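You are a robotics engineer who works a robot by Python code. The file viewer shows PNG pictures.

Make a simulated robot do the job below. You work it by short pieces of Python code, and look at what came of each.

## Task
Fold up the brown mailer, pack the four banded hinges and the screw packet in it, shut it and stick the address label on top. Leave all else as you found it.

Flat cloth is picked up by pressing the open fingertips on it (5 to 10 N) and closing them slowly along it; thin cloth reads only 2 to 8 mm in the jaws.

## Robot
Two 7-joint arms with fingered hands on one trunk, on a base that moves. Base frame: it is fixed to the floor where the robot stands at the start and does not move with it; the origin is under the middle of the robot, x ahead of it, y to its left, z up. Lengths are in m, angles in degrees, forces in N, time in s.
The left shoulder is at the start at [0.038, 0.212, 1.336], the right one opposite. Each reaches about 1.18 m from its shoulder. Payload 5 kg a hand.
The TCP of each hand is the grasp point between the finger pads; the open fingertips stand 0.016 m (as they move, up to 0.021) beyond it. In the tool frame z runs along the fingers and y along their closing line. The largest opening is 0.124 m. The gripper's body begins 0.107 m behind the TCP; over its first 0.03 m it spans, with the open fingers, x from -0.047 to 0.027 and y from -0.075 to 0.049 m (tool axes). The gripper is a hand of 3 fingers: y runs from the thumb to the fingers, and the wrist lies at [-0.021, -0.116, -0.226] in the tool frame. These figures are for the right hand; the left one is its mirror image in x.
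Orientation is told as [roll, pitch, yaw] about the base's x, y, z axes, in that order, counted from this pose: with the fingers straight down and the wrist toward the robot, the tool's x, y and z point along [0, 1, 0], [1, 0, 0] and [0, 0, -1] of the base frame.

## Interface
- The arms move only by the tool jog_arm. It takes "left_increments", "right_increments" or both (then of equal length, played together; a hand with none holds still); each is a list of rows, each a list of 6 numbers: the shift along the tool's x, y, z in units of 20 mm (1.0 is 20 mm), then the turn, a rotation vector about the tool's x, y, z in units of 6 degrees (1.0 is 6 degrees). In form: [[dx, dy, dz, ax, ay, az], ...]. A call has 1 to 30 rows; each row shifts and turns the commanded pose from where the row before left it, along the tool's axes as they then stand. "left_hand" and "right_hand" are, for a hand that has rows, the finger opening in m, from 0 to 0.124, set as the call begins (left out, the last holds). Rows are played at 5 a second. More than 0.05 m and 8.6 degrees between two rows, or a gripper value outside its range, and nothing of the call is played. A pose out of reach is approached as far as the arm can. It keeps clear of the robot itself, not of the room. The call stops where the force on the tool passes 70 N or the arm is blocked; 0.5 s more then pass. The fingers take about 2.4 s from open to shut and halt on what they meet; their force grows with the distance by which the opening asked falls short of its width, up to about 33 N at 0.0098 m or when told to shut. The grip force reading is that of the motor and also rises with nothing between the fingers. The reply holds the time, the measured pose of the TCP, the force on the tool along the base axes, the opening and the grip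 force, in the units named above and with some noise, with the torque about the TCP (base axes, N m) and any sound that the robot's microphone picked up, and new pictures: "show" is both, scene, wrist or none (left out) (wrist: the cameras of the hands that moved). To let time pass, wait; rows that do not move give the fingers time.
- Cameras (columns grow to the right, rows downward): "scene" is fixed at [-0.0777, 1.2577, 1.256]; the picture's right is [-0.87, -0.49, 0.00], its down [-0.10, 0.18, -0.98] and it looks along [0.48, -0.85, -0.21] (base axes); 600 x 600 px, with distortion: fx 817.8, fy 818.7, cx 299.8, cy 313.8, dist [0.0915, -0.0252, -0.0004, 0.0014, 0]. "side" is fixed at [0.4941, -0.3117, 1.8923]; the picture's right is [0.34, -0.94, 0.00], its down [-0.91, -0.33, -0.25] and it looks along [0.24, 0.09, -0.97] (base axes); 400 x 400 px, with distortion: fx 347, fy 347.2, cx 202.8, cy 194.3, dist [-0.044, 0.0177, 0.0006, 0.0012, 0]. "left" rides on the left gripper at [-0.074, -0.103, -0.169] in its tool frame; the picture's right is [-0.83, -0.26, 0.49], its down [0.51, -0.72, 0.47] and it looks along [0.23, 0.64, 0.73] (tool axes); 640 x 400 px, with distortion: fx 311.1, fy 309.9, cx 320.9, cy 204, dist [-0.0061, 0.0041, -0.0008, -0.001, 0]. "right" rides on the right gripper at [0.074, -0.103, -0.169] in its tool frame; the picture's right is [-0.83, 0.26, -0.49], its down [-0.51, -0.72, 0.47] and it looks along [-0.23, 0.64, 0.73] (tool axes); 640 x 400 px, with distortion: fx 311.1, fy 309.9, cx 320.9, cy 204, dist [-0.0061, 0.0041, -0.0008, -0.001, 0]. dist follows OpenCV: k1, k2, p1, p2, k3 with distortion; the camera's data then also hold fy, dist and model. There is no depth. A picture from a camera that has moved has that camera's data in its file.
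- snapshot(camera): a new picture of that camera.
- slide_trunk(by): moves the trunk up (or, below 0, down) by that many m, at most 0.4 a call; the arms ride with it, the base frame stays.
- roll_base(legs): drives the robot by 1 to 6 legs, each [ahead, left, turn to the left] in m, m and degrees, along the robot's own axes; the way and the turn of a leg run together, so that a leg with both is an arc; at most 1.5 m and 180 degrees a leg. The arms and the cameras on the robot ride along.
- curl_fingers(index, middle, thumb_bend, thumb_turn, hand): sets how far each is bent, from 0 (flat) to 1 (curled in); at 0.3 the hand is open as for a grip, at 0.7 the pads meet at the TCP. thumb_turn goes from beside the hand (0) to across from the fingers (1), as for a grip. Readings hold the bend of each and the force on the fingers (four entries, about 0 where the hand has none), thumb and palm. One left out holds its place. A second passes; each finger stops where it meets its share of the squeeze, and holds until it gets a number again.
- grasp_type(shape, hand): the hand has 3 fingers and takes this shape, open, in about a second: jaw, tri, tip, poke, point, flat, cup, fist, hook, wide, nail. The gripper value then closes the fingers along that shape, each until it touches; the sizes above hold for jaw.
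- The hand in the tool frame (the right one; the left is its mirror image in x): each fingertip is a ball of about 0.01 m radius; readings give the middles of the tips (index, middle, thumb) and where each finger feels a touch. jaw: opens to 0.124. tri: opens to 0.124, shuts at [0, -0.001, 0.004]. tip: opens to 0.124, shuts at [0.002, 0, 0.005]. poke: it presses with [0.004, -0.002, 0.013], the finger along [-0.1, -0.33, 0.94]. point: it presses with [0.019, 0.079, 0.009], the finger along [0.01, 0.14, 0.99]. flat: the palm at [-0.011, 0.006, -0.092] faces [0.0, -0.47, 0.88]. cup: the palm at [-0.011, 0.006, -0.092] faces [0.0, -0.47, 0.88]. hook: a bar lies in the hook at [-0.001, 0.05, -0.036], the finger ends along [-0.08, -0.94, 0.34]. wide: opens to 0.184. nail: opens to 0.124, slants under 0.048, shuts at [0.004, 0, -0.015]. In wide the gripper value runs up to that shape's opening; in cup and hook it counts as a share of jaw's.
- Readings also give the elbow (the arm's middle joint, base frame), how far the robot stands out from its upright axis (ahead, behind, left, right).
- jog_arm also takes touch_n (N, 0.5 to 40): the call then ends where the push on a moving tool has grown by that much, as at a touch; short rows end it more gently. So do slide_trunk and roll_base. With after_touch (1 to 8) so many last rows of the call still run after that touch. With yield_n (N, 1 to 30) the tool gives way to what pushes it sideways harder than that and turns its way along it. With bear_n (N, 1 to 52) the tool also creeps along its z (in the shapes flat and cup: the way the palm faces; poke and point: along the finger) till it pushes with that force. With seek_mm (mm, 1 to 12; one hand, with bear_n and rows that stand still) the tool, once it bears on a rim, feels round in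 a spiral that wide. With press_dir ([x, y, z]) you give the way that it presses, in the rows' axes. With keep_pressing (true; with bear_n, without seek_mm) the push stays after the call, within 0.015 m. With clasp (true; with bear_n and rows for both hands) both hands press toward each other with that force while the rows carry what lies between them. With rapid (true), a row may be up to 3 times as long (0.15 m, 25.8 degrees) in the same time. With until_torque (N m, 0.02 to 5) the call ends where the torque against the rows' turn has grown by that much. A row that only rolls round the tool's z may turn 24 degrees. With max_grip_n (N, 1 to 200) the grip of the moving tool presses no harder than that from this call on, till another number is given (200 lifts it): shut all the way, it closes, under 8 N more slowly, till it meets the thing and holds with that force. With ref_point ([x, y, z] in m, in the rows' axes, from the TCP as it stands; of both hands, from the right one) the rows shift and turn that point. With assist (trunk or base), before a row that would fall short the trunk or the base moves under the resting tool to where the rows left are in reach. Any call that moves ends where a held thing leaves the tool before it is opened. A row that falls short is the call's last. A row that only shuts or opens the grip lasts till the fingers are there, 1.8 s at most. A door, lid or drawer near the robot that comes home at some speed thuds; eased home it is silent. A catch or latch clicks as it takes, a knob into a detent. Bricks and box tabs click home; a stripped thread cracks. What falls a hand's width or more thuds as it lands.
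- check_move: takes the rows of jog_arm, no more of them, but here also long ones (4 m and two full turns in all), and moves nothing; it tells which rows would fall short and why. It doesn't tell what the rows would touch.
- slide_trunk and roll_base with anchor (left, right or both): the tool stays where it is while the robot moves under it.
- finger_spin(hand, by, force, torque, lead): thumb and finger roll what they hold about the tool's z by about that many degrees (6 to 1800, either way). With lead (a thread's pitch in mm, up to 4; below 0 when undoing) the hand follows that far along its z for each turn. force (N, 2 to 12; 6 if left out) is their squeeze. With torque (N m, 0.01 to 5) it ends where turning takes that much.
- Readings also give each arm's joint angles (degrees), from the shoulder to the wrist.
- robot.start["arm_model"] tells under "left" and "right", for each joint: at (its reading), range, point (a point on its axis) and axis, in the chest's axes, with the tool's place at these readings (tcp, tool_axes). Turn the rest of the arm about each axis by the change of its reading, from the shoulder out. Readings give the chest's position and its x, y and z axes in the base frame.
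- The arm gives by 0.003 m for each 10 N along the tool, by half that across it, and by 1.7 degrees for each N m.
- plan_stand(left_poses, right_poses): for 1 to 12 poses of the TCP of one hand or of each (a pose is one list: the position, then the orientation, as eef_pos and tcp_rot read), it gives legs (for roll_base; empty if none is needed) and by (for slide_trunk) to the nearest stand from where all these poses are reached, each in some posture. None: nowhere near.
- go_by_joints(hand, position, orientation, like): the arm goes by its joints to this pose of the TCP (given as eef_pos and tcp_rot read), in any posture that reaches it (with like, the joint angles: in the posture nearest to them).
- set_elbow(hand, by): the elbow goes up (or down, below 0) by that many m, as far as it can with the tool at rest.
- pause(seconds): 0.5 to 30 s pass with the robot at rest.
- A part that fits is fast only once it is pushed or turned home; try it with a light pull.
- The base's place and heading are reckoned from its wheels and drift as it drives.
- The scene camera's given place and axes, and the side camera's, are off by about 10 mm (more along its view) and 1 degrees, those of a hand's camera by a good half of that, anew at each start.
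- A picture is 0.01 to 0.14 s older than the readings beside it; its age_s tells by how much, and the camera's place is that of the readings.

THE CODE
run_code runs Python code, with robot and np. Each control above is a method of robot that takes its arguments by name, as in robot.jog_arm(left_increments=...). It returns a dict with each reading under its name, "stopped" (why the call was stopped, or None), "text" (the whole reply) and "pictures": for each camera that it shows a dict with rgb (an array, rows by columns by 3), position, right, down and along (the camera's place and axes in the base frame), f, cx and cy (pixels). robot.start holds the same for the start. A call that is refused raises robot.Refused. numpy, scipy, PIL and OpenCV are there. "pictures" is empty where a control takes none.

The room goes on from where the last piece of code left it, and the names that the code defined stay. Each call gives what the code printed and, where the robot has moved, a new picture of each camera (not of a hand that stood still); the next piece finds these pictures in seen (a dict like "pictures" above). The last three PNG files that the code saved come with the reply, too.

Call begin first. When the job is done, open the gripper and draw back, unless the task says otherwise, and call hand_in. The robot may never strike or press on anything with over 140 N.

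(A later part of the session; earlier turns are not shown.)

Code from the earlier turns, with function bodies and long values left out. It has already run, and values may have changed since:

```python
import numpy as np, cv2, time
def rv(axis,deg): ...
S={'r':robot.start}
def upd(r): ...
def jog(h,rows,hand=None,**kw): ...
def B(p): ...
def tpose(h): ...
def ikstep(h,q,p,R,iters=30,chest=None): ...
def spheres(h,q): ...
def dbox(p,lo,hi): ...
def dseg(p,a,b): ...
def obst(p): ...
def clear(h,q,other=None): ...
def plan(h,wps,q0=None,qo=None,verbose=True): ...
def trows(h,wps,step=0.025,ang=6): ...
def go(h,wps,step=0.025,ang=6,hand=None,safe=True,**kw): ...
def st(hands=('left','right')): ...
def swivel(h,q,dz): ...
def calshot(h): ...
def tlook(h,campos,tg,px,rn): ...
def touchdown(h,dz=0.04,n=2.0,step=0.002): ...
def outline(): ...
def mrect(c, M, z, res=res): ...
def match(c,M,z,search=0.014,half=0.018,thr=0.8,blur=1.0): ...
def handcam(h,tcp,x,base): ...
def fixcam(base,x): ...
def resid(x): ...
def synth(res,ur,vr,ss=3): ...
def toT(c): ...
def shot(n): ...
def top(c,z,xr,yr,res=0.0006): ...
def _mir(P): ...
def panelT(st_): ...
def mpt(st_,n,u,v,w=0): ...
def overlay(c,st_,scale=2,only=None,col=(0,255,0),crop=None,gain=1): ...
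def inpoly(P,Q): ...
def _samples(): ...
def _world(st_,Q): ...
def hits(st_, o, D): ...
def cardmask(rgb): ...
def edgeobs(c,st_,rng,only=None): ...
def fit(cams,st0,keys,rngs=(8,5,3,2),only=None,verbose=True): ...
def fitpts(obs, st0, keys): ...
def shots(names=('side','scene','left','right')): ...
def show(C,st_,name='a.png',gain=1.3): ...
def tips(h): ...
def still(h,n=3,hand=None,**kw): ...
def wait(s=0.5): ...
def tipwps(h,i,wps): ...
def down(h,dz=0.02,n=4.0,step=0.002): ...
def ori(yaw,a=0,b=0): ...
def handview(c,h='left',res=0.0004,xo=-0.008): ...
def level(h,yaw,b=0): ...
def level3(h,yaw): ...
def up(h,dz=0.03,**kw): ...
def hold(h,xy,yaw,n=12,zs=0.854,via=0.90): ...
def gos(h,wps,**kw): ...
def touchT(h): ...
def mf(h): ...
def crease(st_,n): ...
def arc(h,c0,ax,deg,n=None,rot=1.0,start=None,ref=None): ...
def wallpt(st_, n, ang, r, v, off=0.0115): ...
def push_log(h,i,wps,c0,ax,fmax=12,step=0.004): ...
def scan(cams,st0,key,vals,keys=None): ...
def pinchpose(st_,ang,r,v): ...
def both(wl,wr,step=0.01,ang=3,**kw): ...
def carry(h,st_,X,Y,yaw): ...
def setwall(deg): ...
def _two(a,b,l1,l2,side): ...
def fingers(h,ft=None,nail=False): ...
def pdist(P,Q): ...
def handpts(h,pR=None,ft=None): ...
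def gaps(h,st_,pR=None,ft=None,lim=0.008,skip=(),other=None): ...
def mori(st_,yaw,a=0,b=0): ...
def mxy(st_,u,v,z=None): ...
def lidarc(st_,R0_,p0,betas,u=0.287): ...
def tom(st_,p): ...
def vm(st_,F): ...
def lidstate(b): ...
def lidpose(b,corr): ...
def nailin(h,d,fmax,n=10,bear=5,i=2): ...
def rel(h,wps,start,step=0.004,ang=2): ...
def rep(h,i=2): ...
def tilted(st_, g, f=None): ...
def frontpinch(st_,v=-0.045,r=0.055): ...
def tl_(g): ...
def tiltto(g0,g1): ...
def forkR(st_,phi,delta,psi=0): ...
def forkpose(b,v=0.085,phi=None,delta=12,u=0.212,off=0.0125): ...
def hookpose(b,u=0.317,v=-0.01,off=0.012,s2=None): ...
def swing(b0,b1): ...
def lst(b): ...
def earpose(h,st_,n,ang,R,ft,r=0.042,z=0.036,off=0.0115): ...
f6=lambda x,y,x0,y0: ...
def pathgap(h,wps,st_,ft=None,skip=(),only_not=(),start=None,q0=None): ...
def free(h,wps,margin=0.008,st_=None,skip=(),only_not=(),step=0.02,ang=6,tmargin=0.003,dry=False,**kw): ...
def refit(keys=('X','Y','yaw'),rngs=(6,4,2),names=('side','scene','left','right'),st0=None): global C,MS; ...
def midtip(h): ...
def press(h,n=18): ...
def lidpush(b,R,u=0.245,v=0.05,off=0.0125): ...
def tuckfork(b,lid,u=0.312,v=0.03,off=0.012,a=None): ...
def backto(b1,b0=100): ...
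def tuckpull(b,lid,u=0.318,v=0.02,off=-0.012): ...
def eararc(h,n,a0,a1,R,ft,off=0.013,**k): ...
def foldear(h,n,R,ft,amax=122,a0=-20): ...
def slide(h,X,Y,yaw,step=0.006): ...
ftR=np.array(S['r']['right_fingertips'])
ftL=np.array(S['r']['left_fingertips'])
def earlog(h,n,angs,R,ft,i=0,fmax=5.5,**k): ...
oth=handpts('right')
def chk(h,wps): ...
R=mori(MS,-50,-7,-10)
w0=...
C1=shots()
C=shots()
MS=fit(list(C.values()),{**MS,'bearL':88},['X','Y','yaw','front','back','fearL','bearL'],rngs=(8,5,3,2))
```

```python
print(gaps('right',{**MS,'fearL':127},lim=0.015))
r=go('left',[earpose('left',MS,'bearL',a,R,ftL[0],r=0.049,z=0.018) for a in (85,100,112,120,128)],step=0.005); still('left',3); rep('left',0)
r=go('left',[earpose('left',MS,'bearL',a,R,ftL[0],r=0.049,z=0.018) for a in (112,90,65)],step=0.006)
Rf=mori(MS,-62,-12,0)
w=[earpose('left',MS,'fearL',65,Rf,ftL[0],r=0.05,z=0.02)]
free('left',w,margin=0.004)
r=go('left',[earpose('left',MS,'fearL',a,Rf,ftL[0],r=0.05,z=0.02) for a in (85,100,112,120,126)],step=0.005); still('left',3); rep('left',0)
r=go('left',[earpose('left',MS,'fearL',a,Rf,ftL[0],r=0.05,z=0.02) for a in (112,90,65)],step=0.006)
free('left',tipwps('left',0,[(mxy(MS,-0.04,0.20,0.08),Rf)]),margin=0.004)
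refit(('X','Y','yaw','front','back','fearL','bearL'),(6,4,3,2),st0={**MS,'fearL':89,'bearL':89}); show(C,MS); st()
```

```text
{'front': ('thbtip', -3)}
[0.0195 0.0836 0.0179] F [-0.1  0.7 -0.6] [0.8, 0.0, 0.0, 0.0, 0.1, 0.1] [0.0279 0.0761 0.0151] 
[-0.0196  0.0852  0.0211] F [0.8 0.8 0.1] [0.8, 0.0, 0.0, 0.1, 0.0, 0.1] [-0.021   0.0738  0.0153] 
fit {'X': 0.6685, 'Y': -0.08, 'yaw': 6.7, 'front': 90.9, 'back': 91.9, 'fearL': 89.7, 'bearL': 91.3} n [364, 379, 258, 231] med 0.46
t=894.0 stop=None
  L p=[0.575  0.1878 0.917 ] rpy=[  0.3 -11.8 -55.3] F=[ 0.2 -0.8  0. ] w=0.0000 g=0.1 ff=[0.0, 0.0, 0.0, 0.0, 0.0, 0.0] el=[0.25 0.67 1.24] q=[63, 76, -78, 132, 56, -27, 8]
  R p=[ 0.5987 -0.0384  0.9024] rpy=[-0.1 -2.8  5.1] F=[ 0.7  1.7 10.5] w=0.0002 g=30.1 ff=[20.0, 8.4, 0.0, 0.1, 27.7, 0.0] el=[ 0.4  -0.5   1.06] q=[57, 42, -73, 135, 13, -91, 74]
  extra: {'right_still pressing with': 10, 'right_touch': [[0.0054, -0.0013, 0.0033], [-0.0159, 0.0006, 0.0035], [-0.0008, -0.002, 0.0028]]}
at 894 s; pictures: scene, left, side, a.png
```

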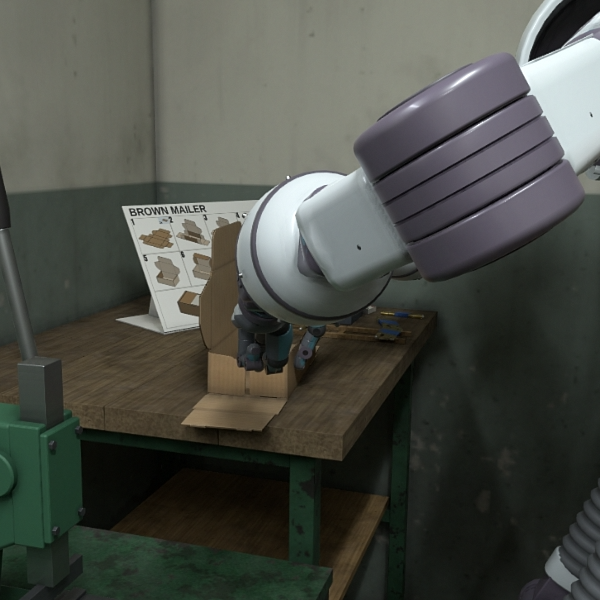

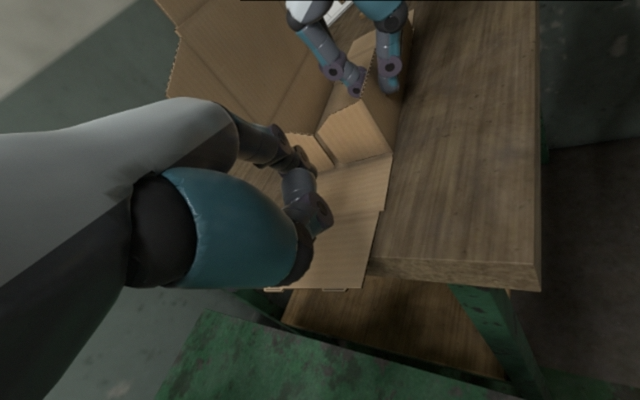

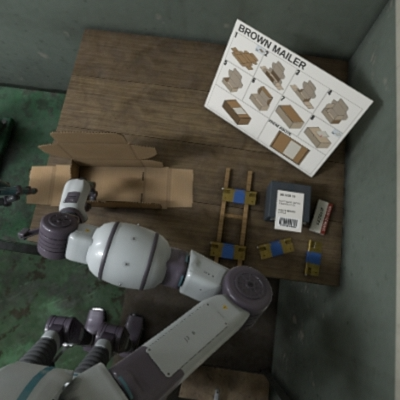

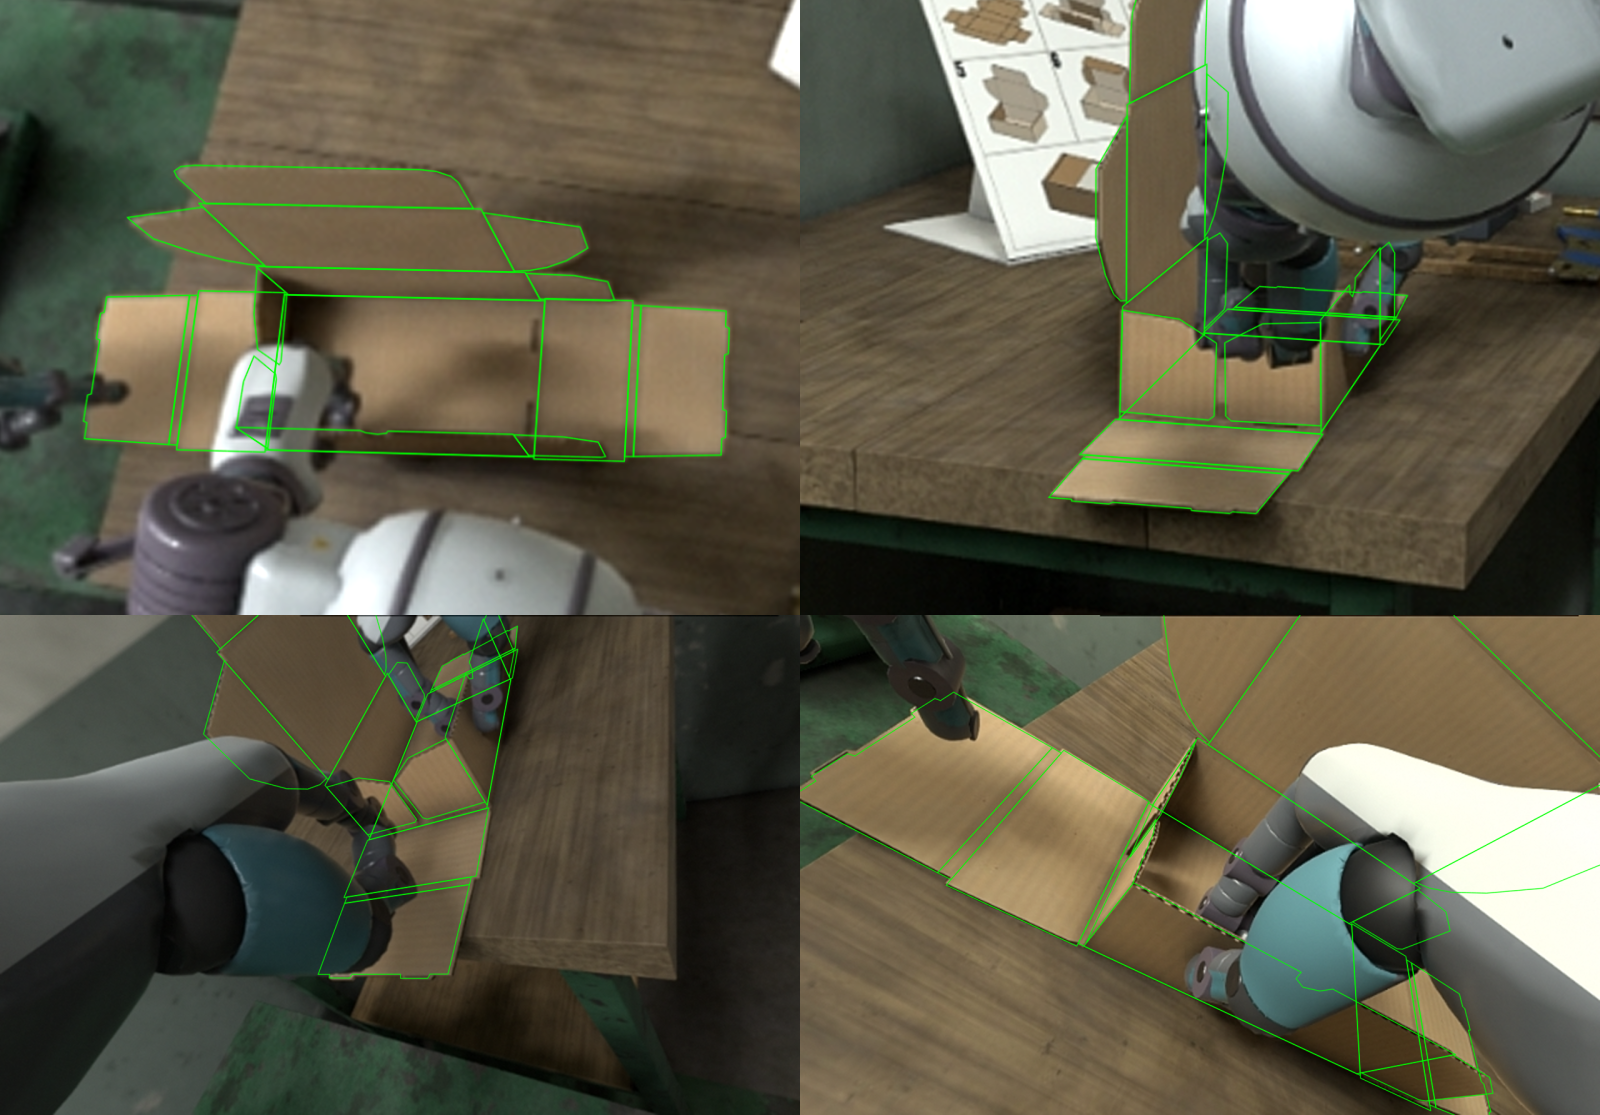

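```python
still('right',6,0.04,max_grip_n=200); st(('right',))
p,R=tpose('right')
free('right',[(p+[0,0,0.075],R)],margin=0.003,step=0.012)
refit(('X','Y','yaw','front','back','fearL','bearL'),(4,3,2))
ftP=ftL*[-1,1,1]; ftJL=ftR*[-1,1,1]
M1={**MS,'front':89}
pLh=frontpinch(M1,-0.05,0.05); oth=handpts('left',pLh,ftJL)
pl=plan('left',[(pLh[0]+[0,0.15,0.1],pLh[1]),(pLh[0]+[0,0,0.1],pLh[1]),pLh])
pa=(np.array([0.58,-0.25,1.0]),mori(MS,30,-5))
for yaw,a,b in [(62,-12,0),(50,-12,0),(50,-7,10),(40,-10,10),(60,-15,5)]:
    R=mori(MS,yaw,a,b); print(yaw,a,b)
    for n in ('fearR','bearR'):
        w=[pa]+[earpose('right',MS,n,x,R,ftP[0],r=0.05,z=0.018) for x in (-14,40,80,128)]
        plan('right',w,qo=pl['q'])
        print('     ',[gaps('right',{**MS,n:max(x,0)},earpose('right',MS,n,x,R,ftP[0],r=0.05,z=0.018),ftP,lim=0.006,skip=('idxtip','idx2'),other=oth) for x in (-14,0,45,90,128)])
```

```text
t=896.5 stop=None
  R p=[ 0.5982 -0.0404  0.8974] rpy=[-0.4 -2.7  5.1] F=[0.1 0.2 2. ] w=0.0411 g=0.0 ff=[0.0, 0.0, 0.0, 0.0, 0.0, 0.0] el=[ 0.4  -0.5   1.06] q=[57, 43, -73, 135, 13, -91, 74]
fit {'X': 0.6684, 'Y': -0.0801, 'yaw': 6.8, 'front': 90.1, 'back': 91.9, 'fearL': 89.8, 'bearL': 90.6} n [346, 397, 287, 256] med 0.43
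plan left: err 0.0001 room 0.069 ('elbow', 'press') other -0.090 ('wrist', 'fore') jmarg 1(j6) q=[76, 15, -91, 119, 23, -106, 102] elbow=[0.55 0.31 1.1 ]
62 -12 0
plan right: err 0.0000 room 0.050 ('upper', 'rack') other -0.058 ('cam', 'fore') jmarg 0(j4) q=[59, 71, -71, 111, 107, -32, -55] elbow=[ 0.28 -0.65  1.21]
      [{}, {'fearR': ('idx1', 0)}, {'fearR': ('idx1', 3)}, {'fearR': ('idx1', 3)}, {'fearR': ('idx1', 1)}]
plan right: err 0.0002 room 0.052 ('upper', 'rack') other -0.058 ('cam', 'fore') jmarg 0(j4) q=[58, 67, -66, 106, 106, -36, -54] elbow=[ 0.3  -0.63  1.18]
      [{}, {'bearR': ('idx1', -5)}, {'bearR': ('idx1', 2)}, {'bearR': ('idx1', 3)}, {'bearR': ('idx1', 3)}]
50 -12 0
plan right: err 0.0001 room 0.049 ('upper', 'rack') other -0.058 ('cam', 'fore') jmarg 0(j4) q=[58, 74, -74, 118, 85, -22, -26] elbow=[ 0.26 -0.66  1.22]
      [{}, {'fearR': ('idx1', 1)}, {'fearR': ('idx1', 3)}, {'fearR': ('idx1', 3)}, {'fearR': ('idx1', 1)}]
plan right: err 0.0001 room 0.052 ('upper', 'rack') other -0.058 ('cam', 'fore') jmarg 0(j4) q=[58, 70, -71, 113, 88, -25, -29] elbow=[ 0.28 -0.65  1.2 ]
      [{'bearR': ('idx1', 2)}, {'bearR': ('idx1', -8)}, {'bearR': ('idx1', 1)}, {'bearR': ('idx1', 3)}, {'bearR': ('idx1', 3)}]
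50 -7 10
plan right: err 0.0000 room 0.050 ('upper', 'rack') other -0.058 ('cam', 'fore') jmarg 0(j4) q=[60, 72, -71, 113, 99, -34, -32] elbow=[ 0.28 -0.65  1.21]
      [{}, {'fearR': ('idx1', -4)}, {'fearR': ('idx1', 1)}, {'fearR': ('idx1', 4)}, {'fearR': ('idx1', 4)}]
plan right: err 0.0000 room 0.052 ('upper', 'rack') other -0.058 ('cam', 'fore') jmarg 0(j4) q=[59, 67, -68, 108, 99, -38, -33] elbow=[ 0.3  -0.63  1.19]
      [{}, {'bearR': ('idx1', 0)}, {'bearR': ('idx1', 5)}, {'bearR': ('idx1', 4)}, {'bearR': ('idx1', 1)}]
40 -10 10
plan right: err 0.0001 room 0.049 ('upper', 'rack') other -0.058 ('cam', 'fore') jmarg 0(j4) q=[58, 75, -74, 118, 85, -23, -14] elbow=[ 0.26 -0.66  1.22]
      [{}, {'fearR': ('idx1', -2)}, {'fearR': ('idx1', 3)}, {'fearR': ('idx1', 5)}, {'front': ('thb2', 4), 'fearR': ('thbtip', 2)}]
plan right: err 0.0001 room 0.052 ('upper', 'rack') other -0.058 ('cam', 'fore') jmarg 0(j4) q=[57, 71, -70, 113, 87, -26, -16] elbow=[ 0.28 -0.65  1.2 ]
      [{'bearR': ('idx1', 6)}, {'bearR': ('idx1', -4)}, {'bearR': ('idx1', 4)}, {'bearR': ('idx1', 5)}, {'fearR': ('thb1', 6), 'bearR': ('idx1', 3)}]
60 -15 5
plan right: err 0.0000 room 0.050 ('upper', 'rack') other -0.058 ('cam', 'fore') jmarg 0(j4) q=[58, 70, -71, 108, 117, -33, -61] elbow=[ 0.28 -0.65  1.2 ]
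      [{}, {'fearR': ('idx1', -1)}, {'fearR': ('idx1', 4)}, {'fearR': ('idx1', 5)}, {'fearR': ('idx1', 4)}]
plan right: err 0.0001 room 0.052 ('upper', 'rack') other -0.058 ('cam', 'fore') jmarg 0(j4) q=[55, 66, -64, 103, 114, -38, -59] elbow=[ 0.3  -0.63  1.17]
      [{}, {'bearR': ('idx1', -2)}, {'bearR': ('idx1', 4)}, {'bearR': ('idx1', 5)}, {'bearR': ('idx1', 4)}]
at 898 s; pictures: scene, right, side
```

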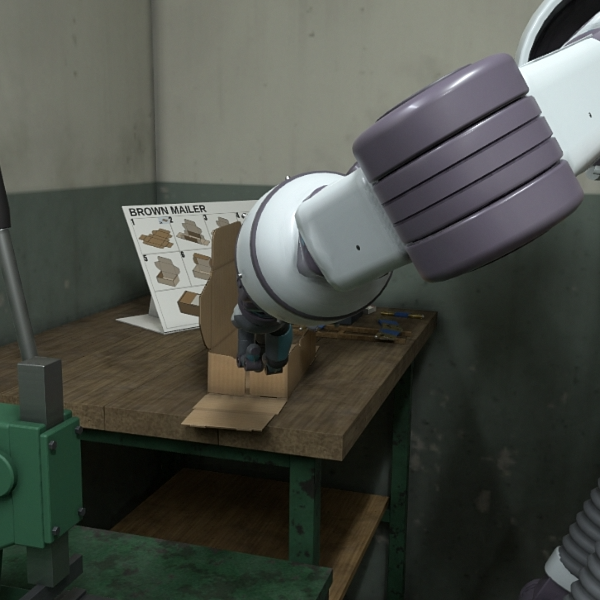

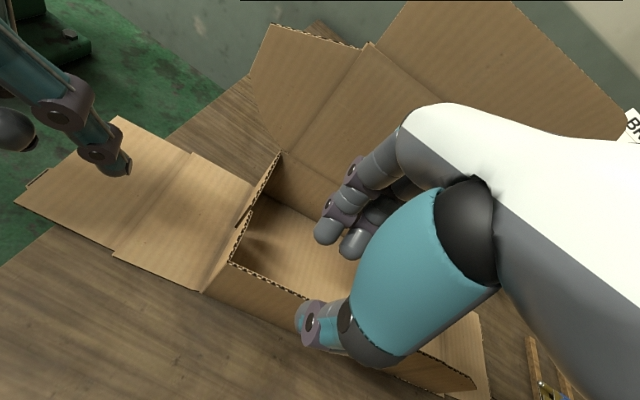

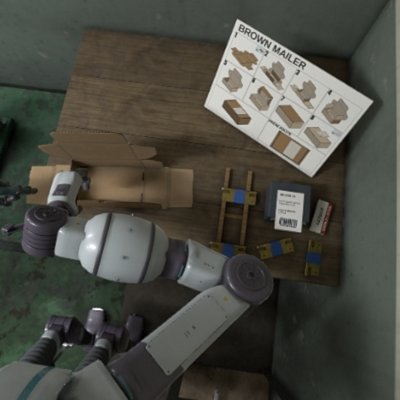

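```python
wps=[(np.array([0.615,-0.15,1.0]),mori(MS,15,-5)),(np.array([0.60,-0.33,0.98]),mori(MS,50,-10))]
free('right',wps,dry=True)
free('right',wps)
upd(robot.grasp_type(shape='point',hand='right'))
p,R=tpose('left'); free('left',[(p+[0,0,0.08],R)])
upd(robot.grasp_type(shape='jaw',hand='left')); still('left',6,0.04); st()
pL,RL=frontpinch(MS,-0.04,0.05); RL=RL@rv([1,0,0],-3)
wps=[(np.array([0.59,0.08,1.0]),mori(MS,-20,-5)),(pL+[0,0,0.08],RL),(pL,RL)]
free('left',wps,dry=True)
```

```text
gaps card (0.041, 'thbtip', 'front', 0) hand (0.1338, 'idxtip', 'idx2', 0) room (0.1041, 'thbtip', 'parts', 1)
plan right: err 0.0000 room 0.044 ('upper', 'rack') other 0.215 ('cam', 'palm') jmarg 2(j4) q=[61, 90, -66, 124, 109, -31, -42] elbow=[ 0.17 -0.68  1.33]
t=908.8 stop=None
  L p=[0.5769 0.1892 0.9955] rpy=[  0.2 -11.6 -55.2] F=[ 0.  0. -0.] w=0.0407 g=0.2 ff=[0.0, 0.1, 0.1, 0.0, 0.1, 0.0] el=[0.24 0.68 1.27] q=[69, 80, -73, 137, 66, -33, 6]
  R p=[ 0.5993 -0.3276  0.9786] rpy=[ 0.2 -9.7 56.7] F=[ 0.1 -0.1 -0.1] w=0.0001 g=0.1 ff=[0.1, 0.0, 0.0, 0.0, 0.0, 0.0] el=[ 0.18 -0.68  1.33] q=[58, 90, -64, 124, 108, -31, -42]
gaps card (0.0185, 'midtip', 'front', 2) hand (0.085, 'palm', 'idx2', 2) room (0.0362, 'thbtip', 'table', 2)
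plan left: err 0.0147 room 0.094 ('elbow', 'press') other 0.101 ('cam', 'palm') jmarg 0(j6) q=[73, 16, -90, 120, 18, -108, 99] elbow=[0.54 0.32 1.08]
at 909 s; pictures: scene, right, left, side
```

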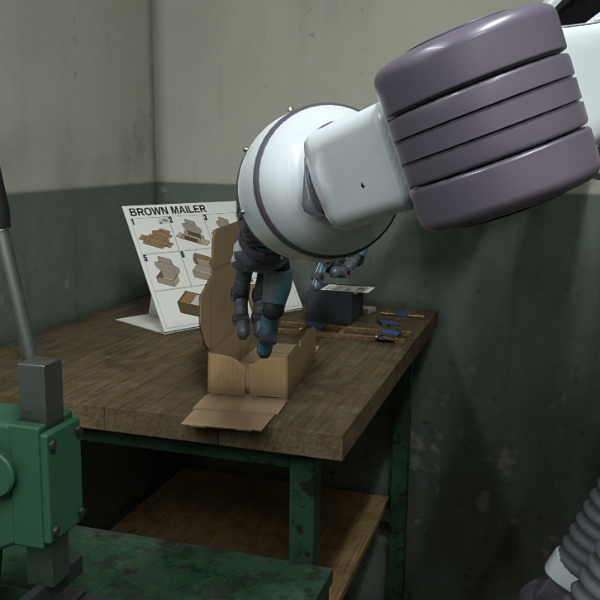

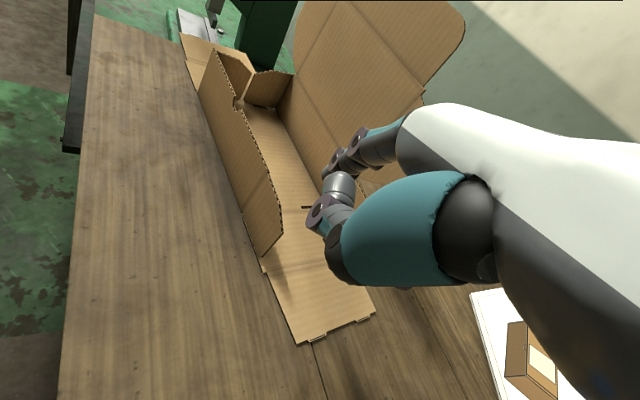

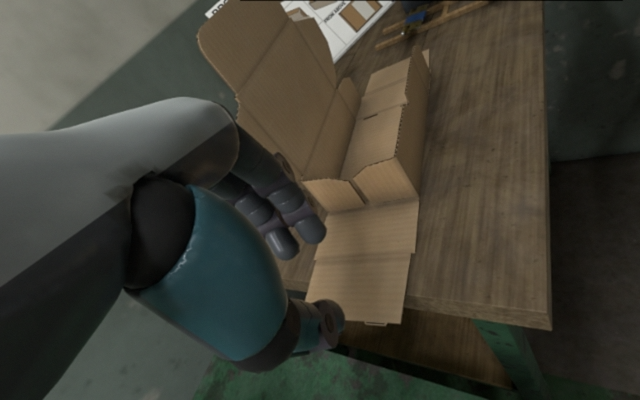

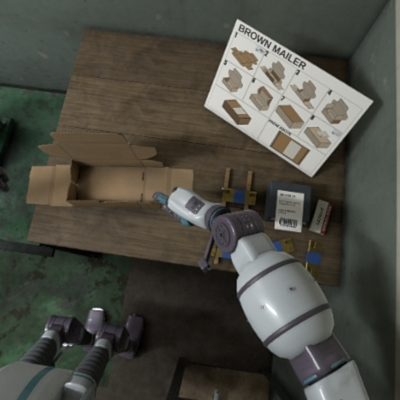

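```python
for b in (-10,-20,-30):
    pL,RL=frontpinch(MS,-0.05,0.05); RL=RL@rv([1,0,0],-2)@rv([0,1,0],b)
    wps=[(np.array([0.59,0.08,1.0]),mori(MS,-20,-5,b/2)),(pL+[0,0,0.08],RL),(pL,RL)]
    free('left',wps,dry=True)
```

```text
gaps card (0.0186, 'midtip', 'front', 2) hand (0.0916, 'idxtip', 'idxtip', 1) room (0.0353, 'midtip', 'table', 2)
plan left: err 0.0049 room 0.118 ('elbow', 'press') other 0.118 ('cam', 'palm') jmarg 0(j4) q=[57, 18, -75, 122, 7, -102, 89] elbow=[0.46 0.33 0.99]
gaps card (0.0186, 'midtip', 'front', 2) hand (0.091, 'idxtip', 'idxtip', 1) room (0.033, 'midtip', 'table', 2)
plan left: err 0.0000 room 0.114 ('elbow', 'press') other 0.147 ('cam', 'palm') jmarg 1(j4) q=[57, 23, -76, 125, 7, -91, 96] elbow=[0.45 0.37 1.  ]
gaps card (0.0186, 'idxtip', 'front', 2) hand (0.0907, 'idxtip', 'idxtip', 1) room (0.031, 'midtip', 'table', 2)
plan left: err 0.0000 room 0.100 ('fore', 'table') other 0.178 ('cam', 'palm') jmarg 1(j4) q=[52, 27, -74, 127, 4, -80, 100] elbow=[0.41 0.41 0.99]
at 909 s; pictures: none, as the robot has not moved
```

```python
def dpress(h): return [float(x) for x in tpose(h)[1].T@np.array([0,0,-1.])]
pL,RL=frontpinch(MS,-0.05,0.05); RL=RL@rv([1,0,0],-2)@rv([0,1,0],-20)
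wps=[(np.array([0.60,0.08,1.0]),mori(MS,-20,-5,-10)),(pL+[0,0,0.08],RL),(pL,RL)]
free('left',wps,margin=0.01); st(('left',))
still('left',8,0.0,max_grip_n=30); st(('left',))
still('left',7,bear_n=10,press_dir=dpress('left'),keep_pressing=True); st(('left',))
refit(('X','Y','yaw','front','back'),(6,4,3,2)); show(C,MS)
```

```text
t=914.9 stop=None
  L p=[ 0.6095 -0.136   0.9034] rpy=[-19.8  -2.    6.7] F=[ 0.6 -0.3 -0.1] w=0.0408 g=0.1 ff=[0.0, 0.0, 0.1, 0.1, 0.0, 0.1] el=[0.45 0.38 1.  ] q=[58, 23, -77, 125, 7, -91, 97]
t=918.5 stop=None
  L p=[ 0.6094 -0.1363  0.9034] rpy=[-19.7  -2.    6.7] F=[0.1 0.1 0.1] w=0.0001 g=30.3 ff=[15.5, 11.2, 0.1, 0.0, 26.6, 0.1] el=[0.45 0.37 1.01] q=[58, 23, -77, 125, 7, -91, 97]
  extra: {'left_touch': [[-0.0077, -0.0001, 0.0038], [0.0147, -0.0015, 0.004], [0.0009, -0.0028, 0.0029]]}
t=920.1 stop=None
  L p=[ 0.6079 -0.1361  0.9019] rpy=[-19.8  -2.2   6.7] F=[ 0.5 -0.3  9. ] w=0.0001 g=30.0 ff=[16.8, 11.9, 0.0, 0.0, 28.3, 0.1] el=[0.45 0.38 1.  ] q=[58, 23, -77, 125, 7, -91, 97]
  extra: {'left_still pressing with': 10, 'left_touch': [[-0.0072, -0.0001, 0.0045], [0.0154, -0.001, 0.0041], [-0.0009, -0.0029, 0.0032]]}
fit {'X': 0.6632, 'Y': -0.0816, 'yaw': 6.4, 'front': 92.1, 'back': 91.3} n [374, 283, 180, 259] med 0.50
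at 920 s; pictures: scene, left, side, a.png
```

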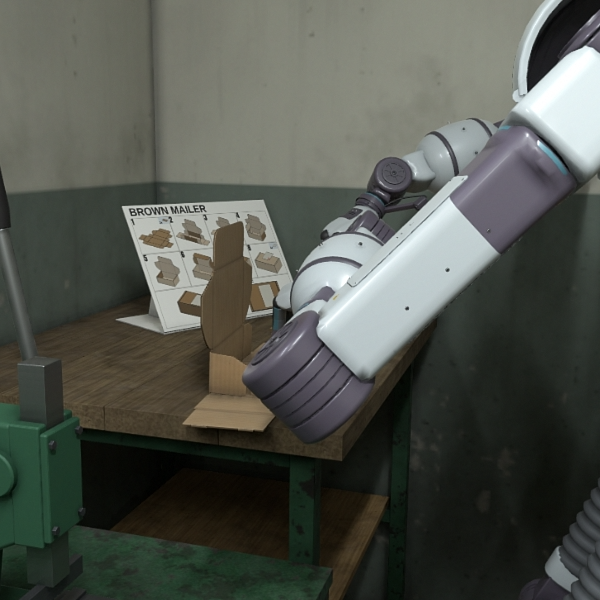

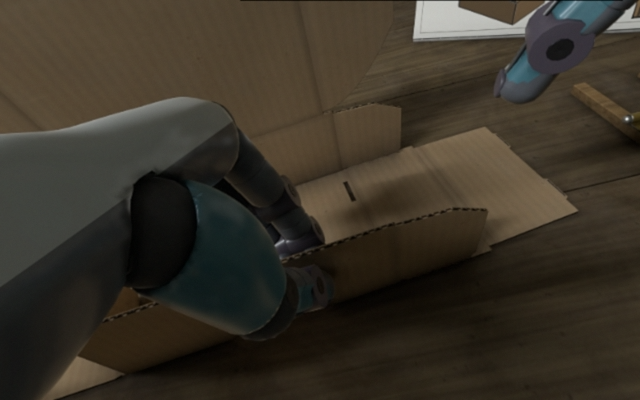

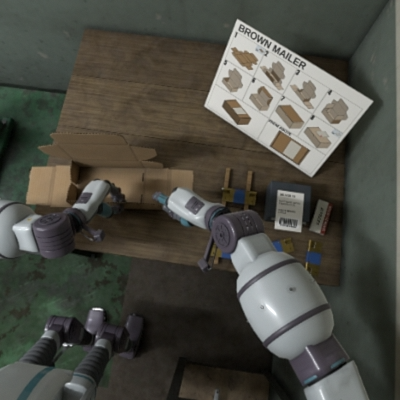

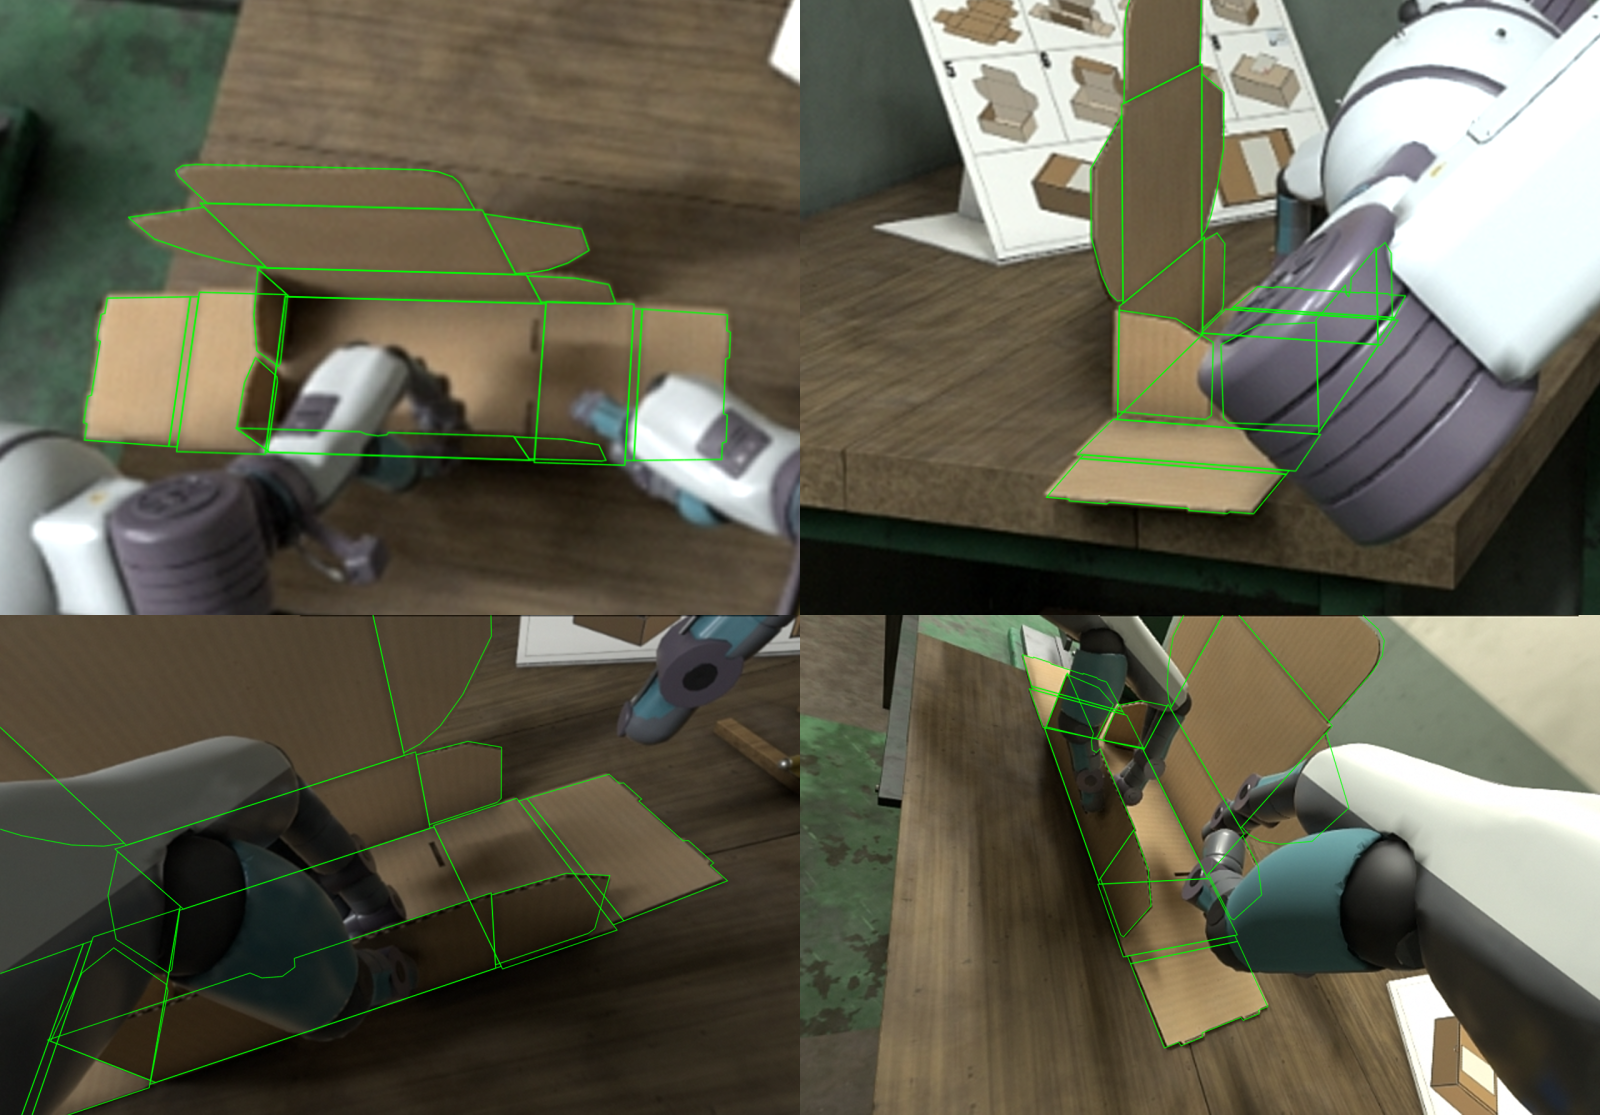

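```python
c0,ax=crease(MS,'front')
r=jog('left',trows('left',arc('left',c0,ax,-3,n=2),0.002,2)+[[0]*6]*5,bear_n=10,press_dir=dpress('left'),keep_pressing=True); st(('left',))
refit(('X','Y','yaw','front','back'),(6,4,3,2)); print(tom(MS,tpose('left')[0]))
ftP=np.array(S['r']['right_fingertips']); R=mori(MS,58,-14,0)
p0,_=earpose('right',MS,'fearR',-22,R,ftP[0],r=0.05,z=0.02,off=0.014)
wps=[(p0+[-0.012,-0.02,0.08],R),(p0,R)]
free('right',wps,dry=True)
free('right',wps)
ok=earlog('right','fearR',[-5,8,20,35,50,70,90,105,117,126],R,ftP[0],fmax=3.5,r=0.05,z=0.02)
if ok: go('right',[earpose('right',MS,'fearR',a,R,ftP[0],r=0.05,z=0.02) for a in (112,90,65)],step=0.006)
refit(('X','Y','yaw','front','back','fearR'),(6,4,3,2),st0={**MS,'fearR':89}); show(C,MS); st()
```

```text
t=921.7 stop=None
  L p=[ 0.6065 -0.1372  0.9024] rpy=[-20.1  -4.9   6.6] F=[ 0.9 -0.3  9.9] w=0.0001 g=29.9 ff=[17.2, 12.0, 0.0, 0.0, 27.7, 0.0] el=[0.44 0.38 1.  ] q=[57, 24, -78, 126, 3, -91, 97]
  extra: {'left_still pressing with': 10, 'left_touch': [[-0.007, -0.0006, 0.004], [0.0157, -0.0015, 0.0039], [0.0004, -0.0036, 0.0028]]}
fit {'X': 0.6645, 'Y': -0.0821, 'yaw': 6.6, 'front': 88.7, 'back': 91.6} n [380, 300, 188, 246] med 0.48
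[-0.0639 -0.0481  0.0504]
gaps card (0.0189, 'idx2', 'fearR', 1) hand (0.0784, 'idx2', 'idxtip', 1) room (0.0103, 'idxtip', 'table', 1)
plan right: err 0.0000 room 0.036 ('elbow', 'rack') other 0.149 ('palm', 'cam') jmarg 21(j4) q=[51, 84, -72, 116, 127, -24, -76] elbow=[ 0.2  -0.68  1.28]
-5 [-0.0822 -0.1544  0.0229] F [ 0.   0.  -0.2] [0.1, 0.0, 0.0, 0.1, 0.0, 0.0] None  oF [ 1.2 -0.9  9.8] 
8 [-0.0705 -0.1569  0.0224] F [-0.4 -0.4  0.4] [0.3, 0.0, 0.1, 0.0, 0.0, 0.1] None  oF [ 0.7 -1.   9.9] 
20 [-0.0622 -0.1569  0.0222] F [-1.1  0.1 -0.4] [0.9, 0.1, 0.0, 0.0, 0.0, 0.1] tq 0.048 [-0.053 -0.15   0.016] oF [ 1.5 -1.   9.6] 
35 [-0.0468 -0.1538  0.0217] F [-1.2  0.  -0.2] [1.1, 0.0, 0.0, 0.0, 0.0, 0.0] tq 0.051 [-0.038 -0.148  0.015] oF [ 1.  -0.5  9.4] 
50 [-0.0333 -0.1454  0.0212] F [-0.9 -0.7  0.1] [1.1, 0.1, 0.1, 0.1, 0.0, 0.0] tq 0.061 [-0.024 -0.14   0.018] oF [ 1.1 -0.5  9.7] 
70 [-0.0245 -0.1351  0.0207] F [-0.4 -0.8 -0.2] [1.0, 0.0, 0.0, 0.0, 0.0, 0.0] tq 0.040 [-0.024 -0.125  0.016] oF [ 0.9 -0.9  9.5] 
90 [-0.0144 -0.1156  0.0198] F [-0.4 -0.8 -0.3] [0.9, 0.0, 0.0, 0.1, 0.0, 0.1] tq 0.040 [-0.014 -0.104  0.015] oF [ 0.8 -0.7 10. ] 
105 [-0.0171 -0.1062  0.0223] F [-0.  -0.9 -0.2] [0.9, 0.0, 0.0, 0.0, 0.0, 0.0] tq 0.044 [-0.018 -0.095  0.017] oF [ 1.  -1.   9.8] 
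117 [-0.0163 -0.0947  0.0243] F [ 0.6 -0.4  0.3] [0.7, 0.1, 0.1, 0.0, 0.0, 0.0] tq 0.031 [-0.017 -0.083  0.019] oF [ 0.3 -2.3 10. ] 
126 [-0.0197 -0.0849  0.023 ] F [ 0.7 -1.   0.3] [1.0, 0.0, 0.0, 0.0, 0.1, 0.1] tq 0.067 [-0.021 -0.075  0.017] oF [ 0.9 -1.9 10.5] 
fit {'X': 0.6646, 'Y': -0.0813, 'yaw': 6.6, 'front': 89.3, 'back': 91.8, 'fearR': 85.9} n [394, 299, 165, 200] med 0.48
t=942.2 stop=None
  L p=[ 0.6065 -0.1372  0.9028] rpy=[-20.1  -4.9   6.6] F=[ 1.2 -1.2  8.9] w=0.0001 g=29.6 ff=[18.4, 10.5, 0.0, 0.0, 28.1, 0.1] el=[0.45 0.38 1.  ] q=[57, 23, -78, 126, 3, -90, 97]
  R p=[ 0.6386 -0.2978  0.854 ] rpy=[  0.2 -13.8  64.6] F=[-0.2 -0.8  0.1] w=0.0000 g=0.0 ff=[0.0, 0.0, 0.1, 0.1, 0.1, 0.0] el=[ 0.25 -0.66  1.24] q=[58, 77, -73, 110, 121, -29, -67]
  extra: {'left_still pressing with': 10, 'left_touch': [[-0.006, 0.0002, 0.0032], [0.0154, -0.0003, 0.0046], [0.0017, -0.003, 0.0032]]}
at 942 s; pictures: scene, right, side, a.png
```

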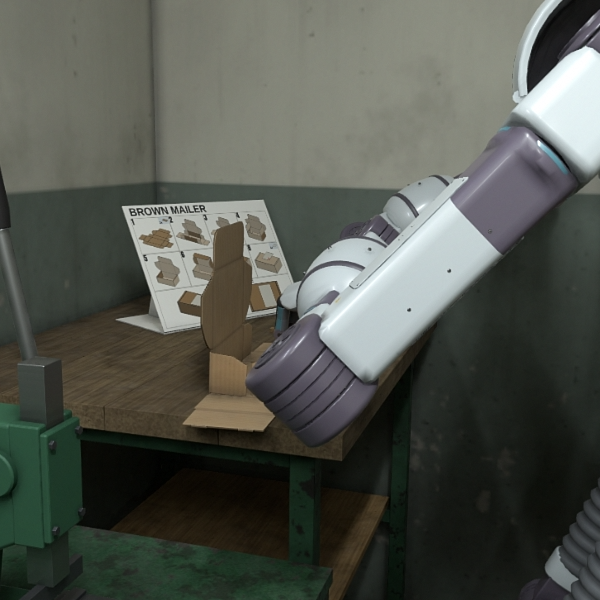

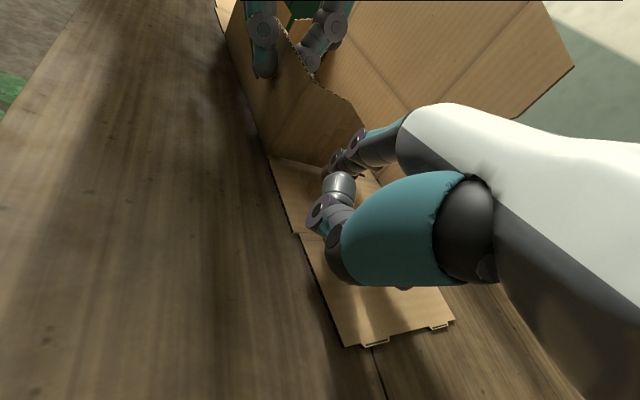

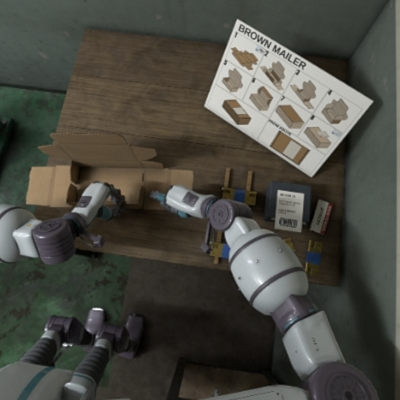

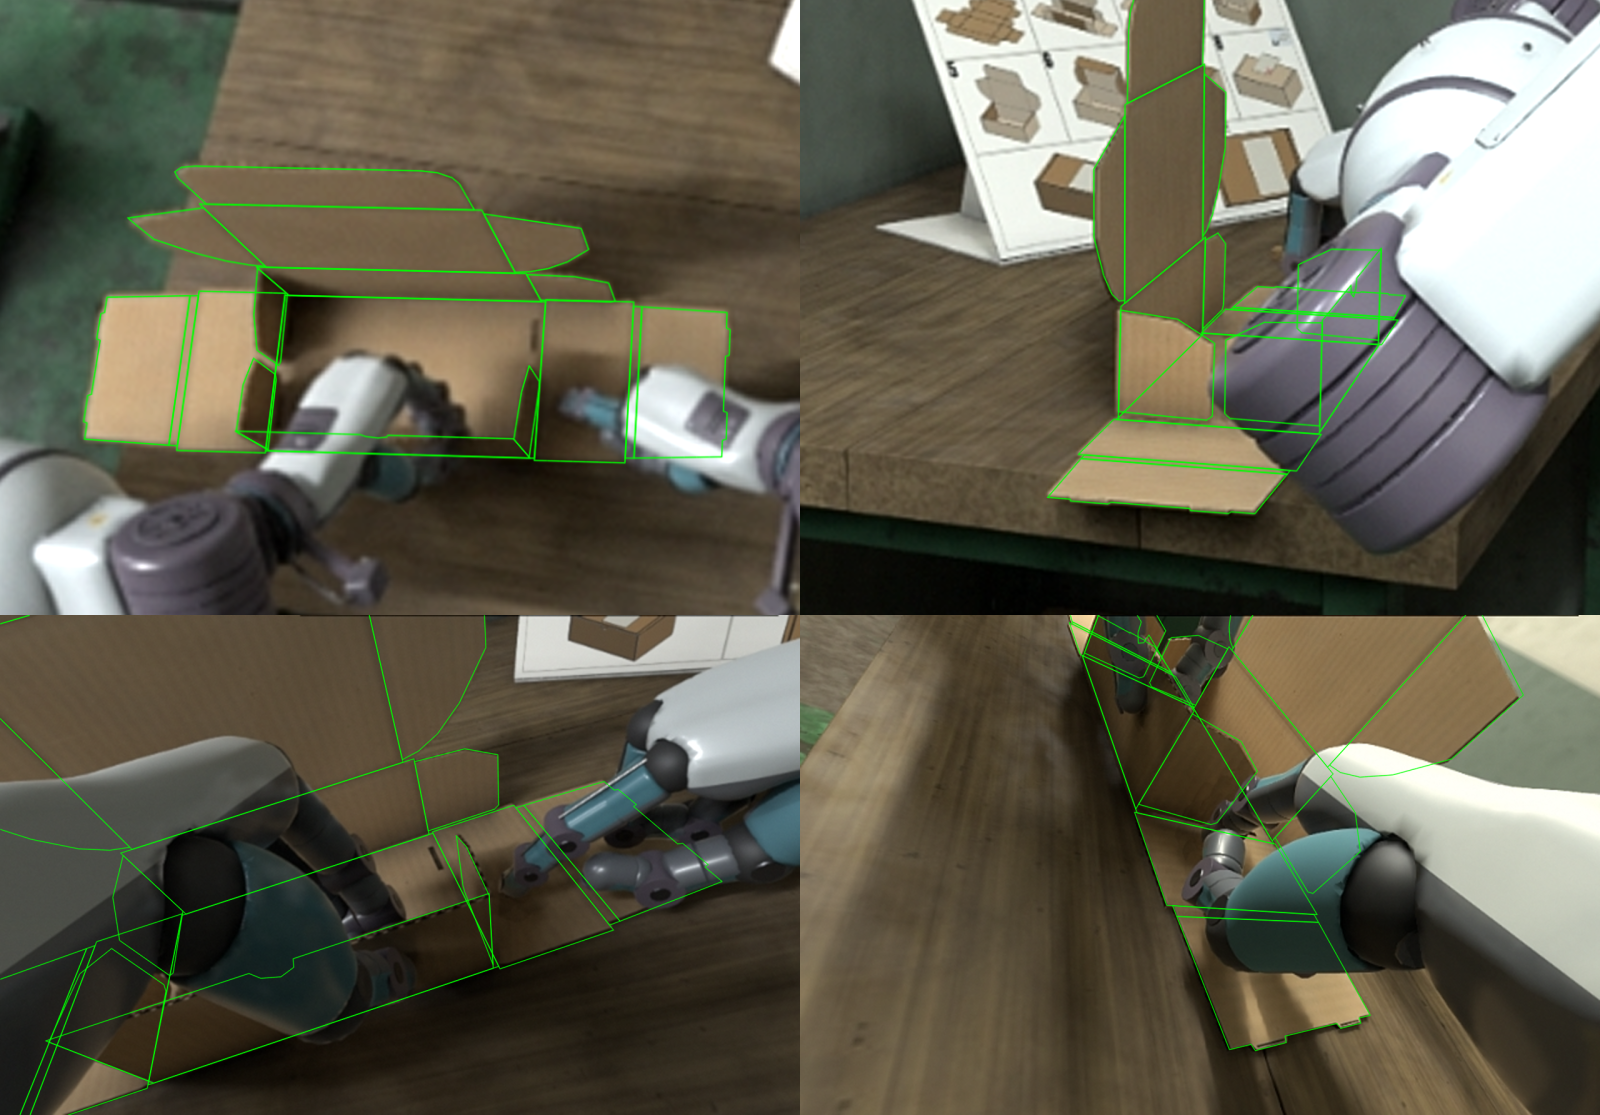

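```python
print(gaps('left',{**MS,'fearR':130},lim=0.015))
go('right',[earpose('right',MS,'fearR',a,R,ftP[0],r=0.05,z=0.02) for a in (85,100,112,122,130)],step=0.005); still('right',3); rep('right',0)
go('right',[earpose('right',MS,'fearR',a,R,ftP[0],r=0.05,z=0.02) for a in (112,90,65)],step=0.006); MS['fearR']=89
R=mori(MS,55,-8,10)
w0=tipwps('right',0,[(mxy(MS,-0.02,-0.16,0.04),R),(mxy(MS,0.02,-0.189,0.03),R),(mxy(MS,0.095,-0.189,0.025),R)])+[earpose('right',MS,'bearR',-20,R,ftP[0],r=0.05,z=0.018)]
free('right',w0,dry=True)
free('right',w0,margin=0.005)
ok=earlog('right','bearR',[-5,8,20,30,40,50,65,80,95,108,118,127],R,ftP[0],fmax=3.5,r=0.049,z=0.018)
if ok: go('right',[earpose('right',MS,'bearR',a,R,ftP[0],r=0.049,z=0.018) for a in (112,90,65)],step=0.006)
refit(('X','Y','yaw','front','back','fearR','bearR'),(6,4,3,2),st0={**MS,'bearR':89}); show(C,MS); st()
```

```text
{'front': ('thbtip', -4)}
[-0.0166 -0.084   0.0236] F [ 0.3 -0.5 -0.6] [0.7, 0.1, 0.0, 0.1, 0.1, 0.1] [-0.0172 -0.072   0.0194] 
gaps card (0.0091, 'thbtip', 'bearR', 3) hand (0.0728, 'idx2', 'idxtip', 0) room (0.0093, 'idxtip', 'table', 3)
plan right: err 0.0001 room 0.062 ('upper', 'rack') other 0.166 ('palm', 'palm') jmarg 36(j4) q=[70, 63, -74, 90, 118, -47, -55] elbow=[ 0.35 -0.61  1.19]
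-5 [ 0.0823 -0.1536  0.0188] F [-0.  -0.4  0.1] [0.0, 0.0, 0.0, 0.0, 0.1, 0.0] None  oF [ 0.6 -0.6  9. ] 
8 [ 0.0696 -0.1545  0.0207] F [0.6 0.3 0.3] [0.6, 0.0, 0.1, 0.0, 0.0, 0.0] tq 0.036 [ 0.058 -0.164  0.042] oF [ 0.6 -0.3 10.2] 
20 [ 0.0595 -0.1543  0.0175] F [1.2 0.4 0.1] [1.1, 0.0, 0.1, 0.0, 0.0, 0.0] tq 0.053 [ 0.052 -0.151  0.017] oF [ 0.4 -0.6 10.2] 
30 [ 0.049  -0.1571  0.019 ] F [ 1.4  0.1 -0.4] [1.1, 0.1, 0.1, 0.0, 0.0, 0.1] tq 0.064 [ 0.042 -0.152  0.018] oF [-0.2 -0.1 10.4] 
40 [ 0.0433 -0.1512  0.018 ] F [ 1.  -1.4 -0.6] [1.3, 0.0, 0.0, 0.0, 0.0, 0.1] tq 0.077 [ 0.04  -0.143  0.016] oF [-0.1 -0.1 10.1] 
50 [ 0.035  -0.1463  0.0198] F [ 0.6 -0.6  0. ] [1.1, 0.0, 0.0, 0.1, 0.0, 0.1] tq 0.038 [ 0.034 -0.136  0.015] oF [ 0.2 -0.3 10.3] 
65 [ 0.0237 -0.1386  0.018 ] F [-0.1 -0.7 -0.3] [0.9, 0.1, 0.1, 0.0, 0.0, 0.0] tq 0.029 [ 0.023 -0.127  0.012] oF [ 0.1  0.4 10. ] 
80 [ 0.018  -0.1276  0.0175] F [ 0.3 -0.5  0.3] [0.7, 0.0, 0.2, 0.0, 0.1, 0.1] tq 0.031 [ 0.016 -0.115  0.013] oF [-0.1  0.2 10. ] 
95 [ 0.0159 -0.1124  0.0177] F [ 0.5 -0.6 -0.3] [0.7, 0.1, 0.0, 0.1, 0.0, 0.0] tq 0.028 [ 0.014 -0.101  0.013] oF [-0.1  0.3 10. ] 
108 [ 0.0146 -0.1028  0.0196] F [-0.1 -0.7 -0.6] [0.6, 0.0, 0.1, 0.0, 0.0, 0.0] tq 0.038 [ 0.013 -0.092  0.014] oF [ 0.1  0.5 10. ] 
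118 [ 0.017  -0.0916  0.0183] F [-0.3 -0.9  0.3] [0.9, 0.0, 0.0, 0.0, 0.0, 0.1] tq 0.041 [ 0.026 -0.086  0.011] oF [-0.1  0.5 10.4] 
127 [ 0.0186 -0.0857  0.016 ] F [-0.2 -0.9  0.2] [1.1, 0.0, 0.0, 0.0, 0.0, 0.0] tq 0.040 [ 0.027 -0.08   0.008] oF [0.1 0.8 9.8] 
fit {'X': 0.6656, 'Y': -0.0828, 'yaw': 5.7, 'front': 89.9, 'back': 92.3, 'fearR': 91.4, 'bearR': 90.6} n [421, 302, 163, 225] med 0.43
t=973.6 stop=None
  L p=[ 0.6063 -0.1378  0.9011] rpy=[-20.2  -4.8   6.5] F=[0.3 0.1 9.1] w=0.0001 g=30.2 ff=[18.5, 10.6, 0.0, 0.0, 28.5, 0.0] el=[0.44 0.38 1.  ] q=[57, 24, -78, 126, 3, -90, 97]
  R p=[ 0.6857 -0.2886  0.8571] rpy=[10.4 -8.1 61.7] F=[-0.3 -0.   0. ] w=0.1189 g=0.1 ff=[0.0, 0.1, 0.0, 0.0, 0.0, 0.0] el=[ 0.3  -0.64  1.21] q=[66, 69, -75, 100, 117, -42, -53]
  extra: {'left_still pressing with': 10, 'left_touch': [[-0.0105, -0.0006, 0.0042], [0.0153, -0.0013, 0.0045], [-0.0016, -0.0039, 0.0032]]}
at 974 s; pictures: scene, right, side, a.png
```

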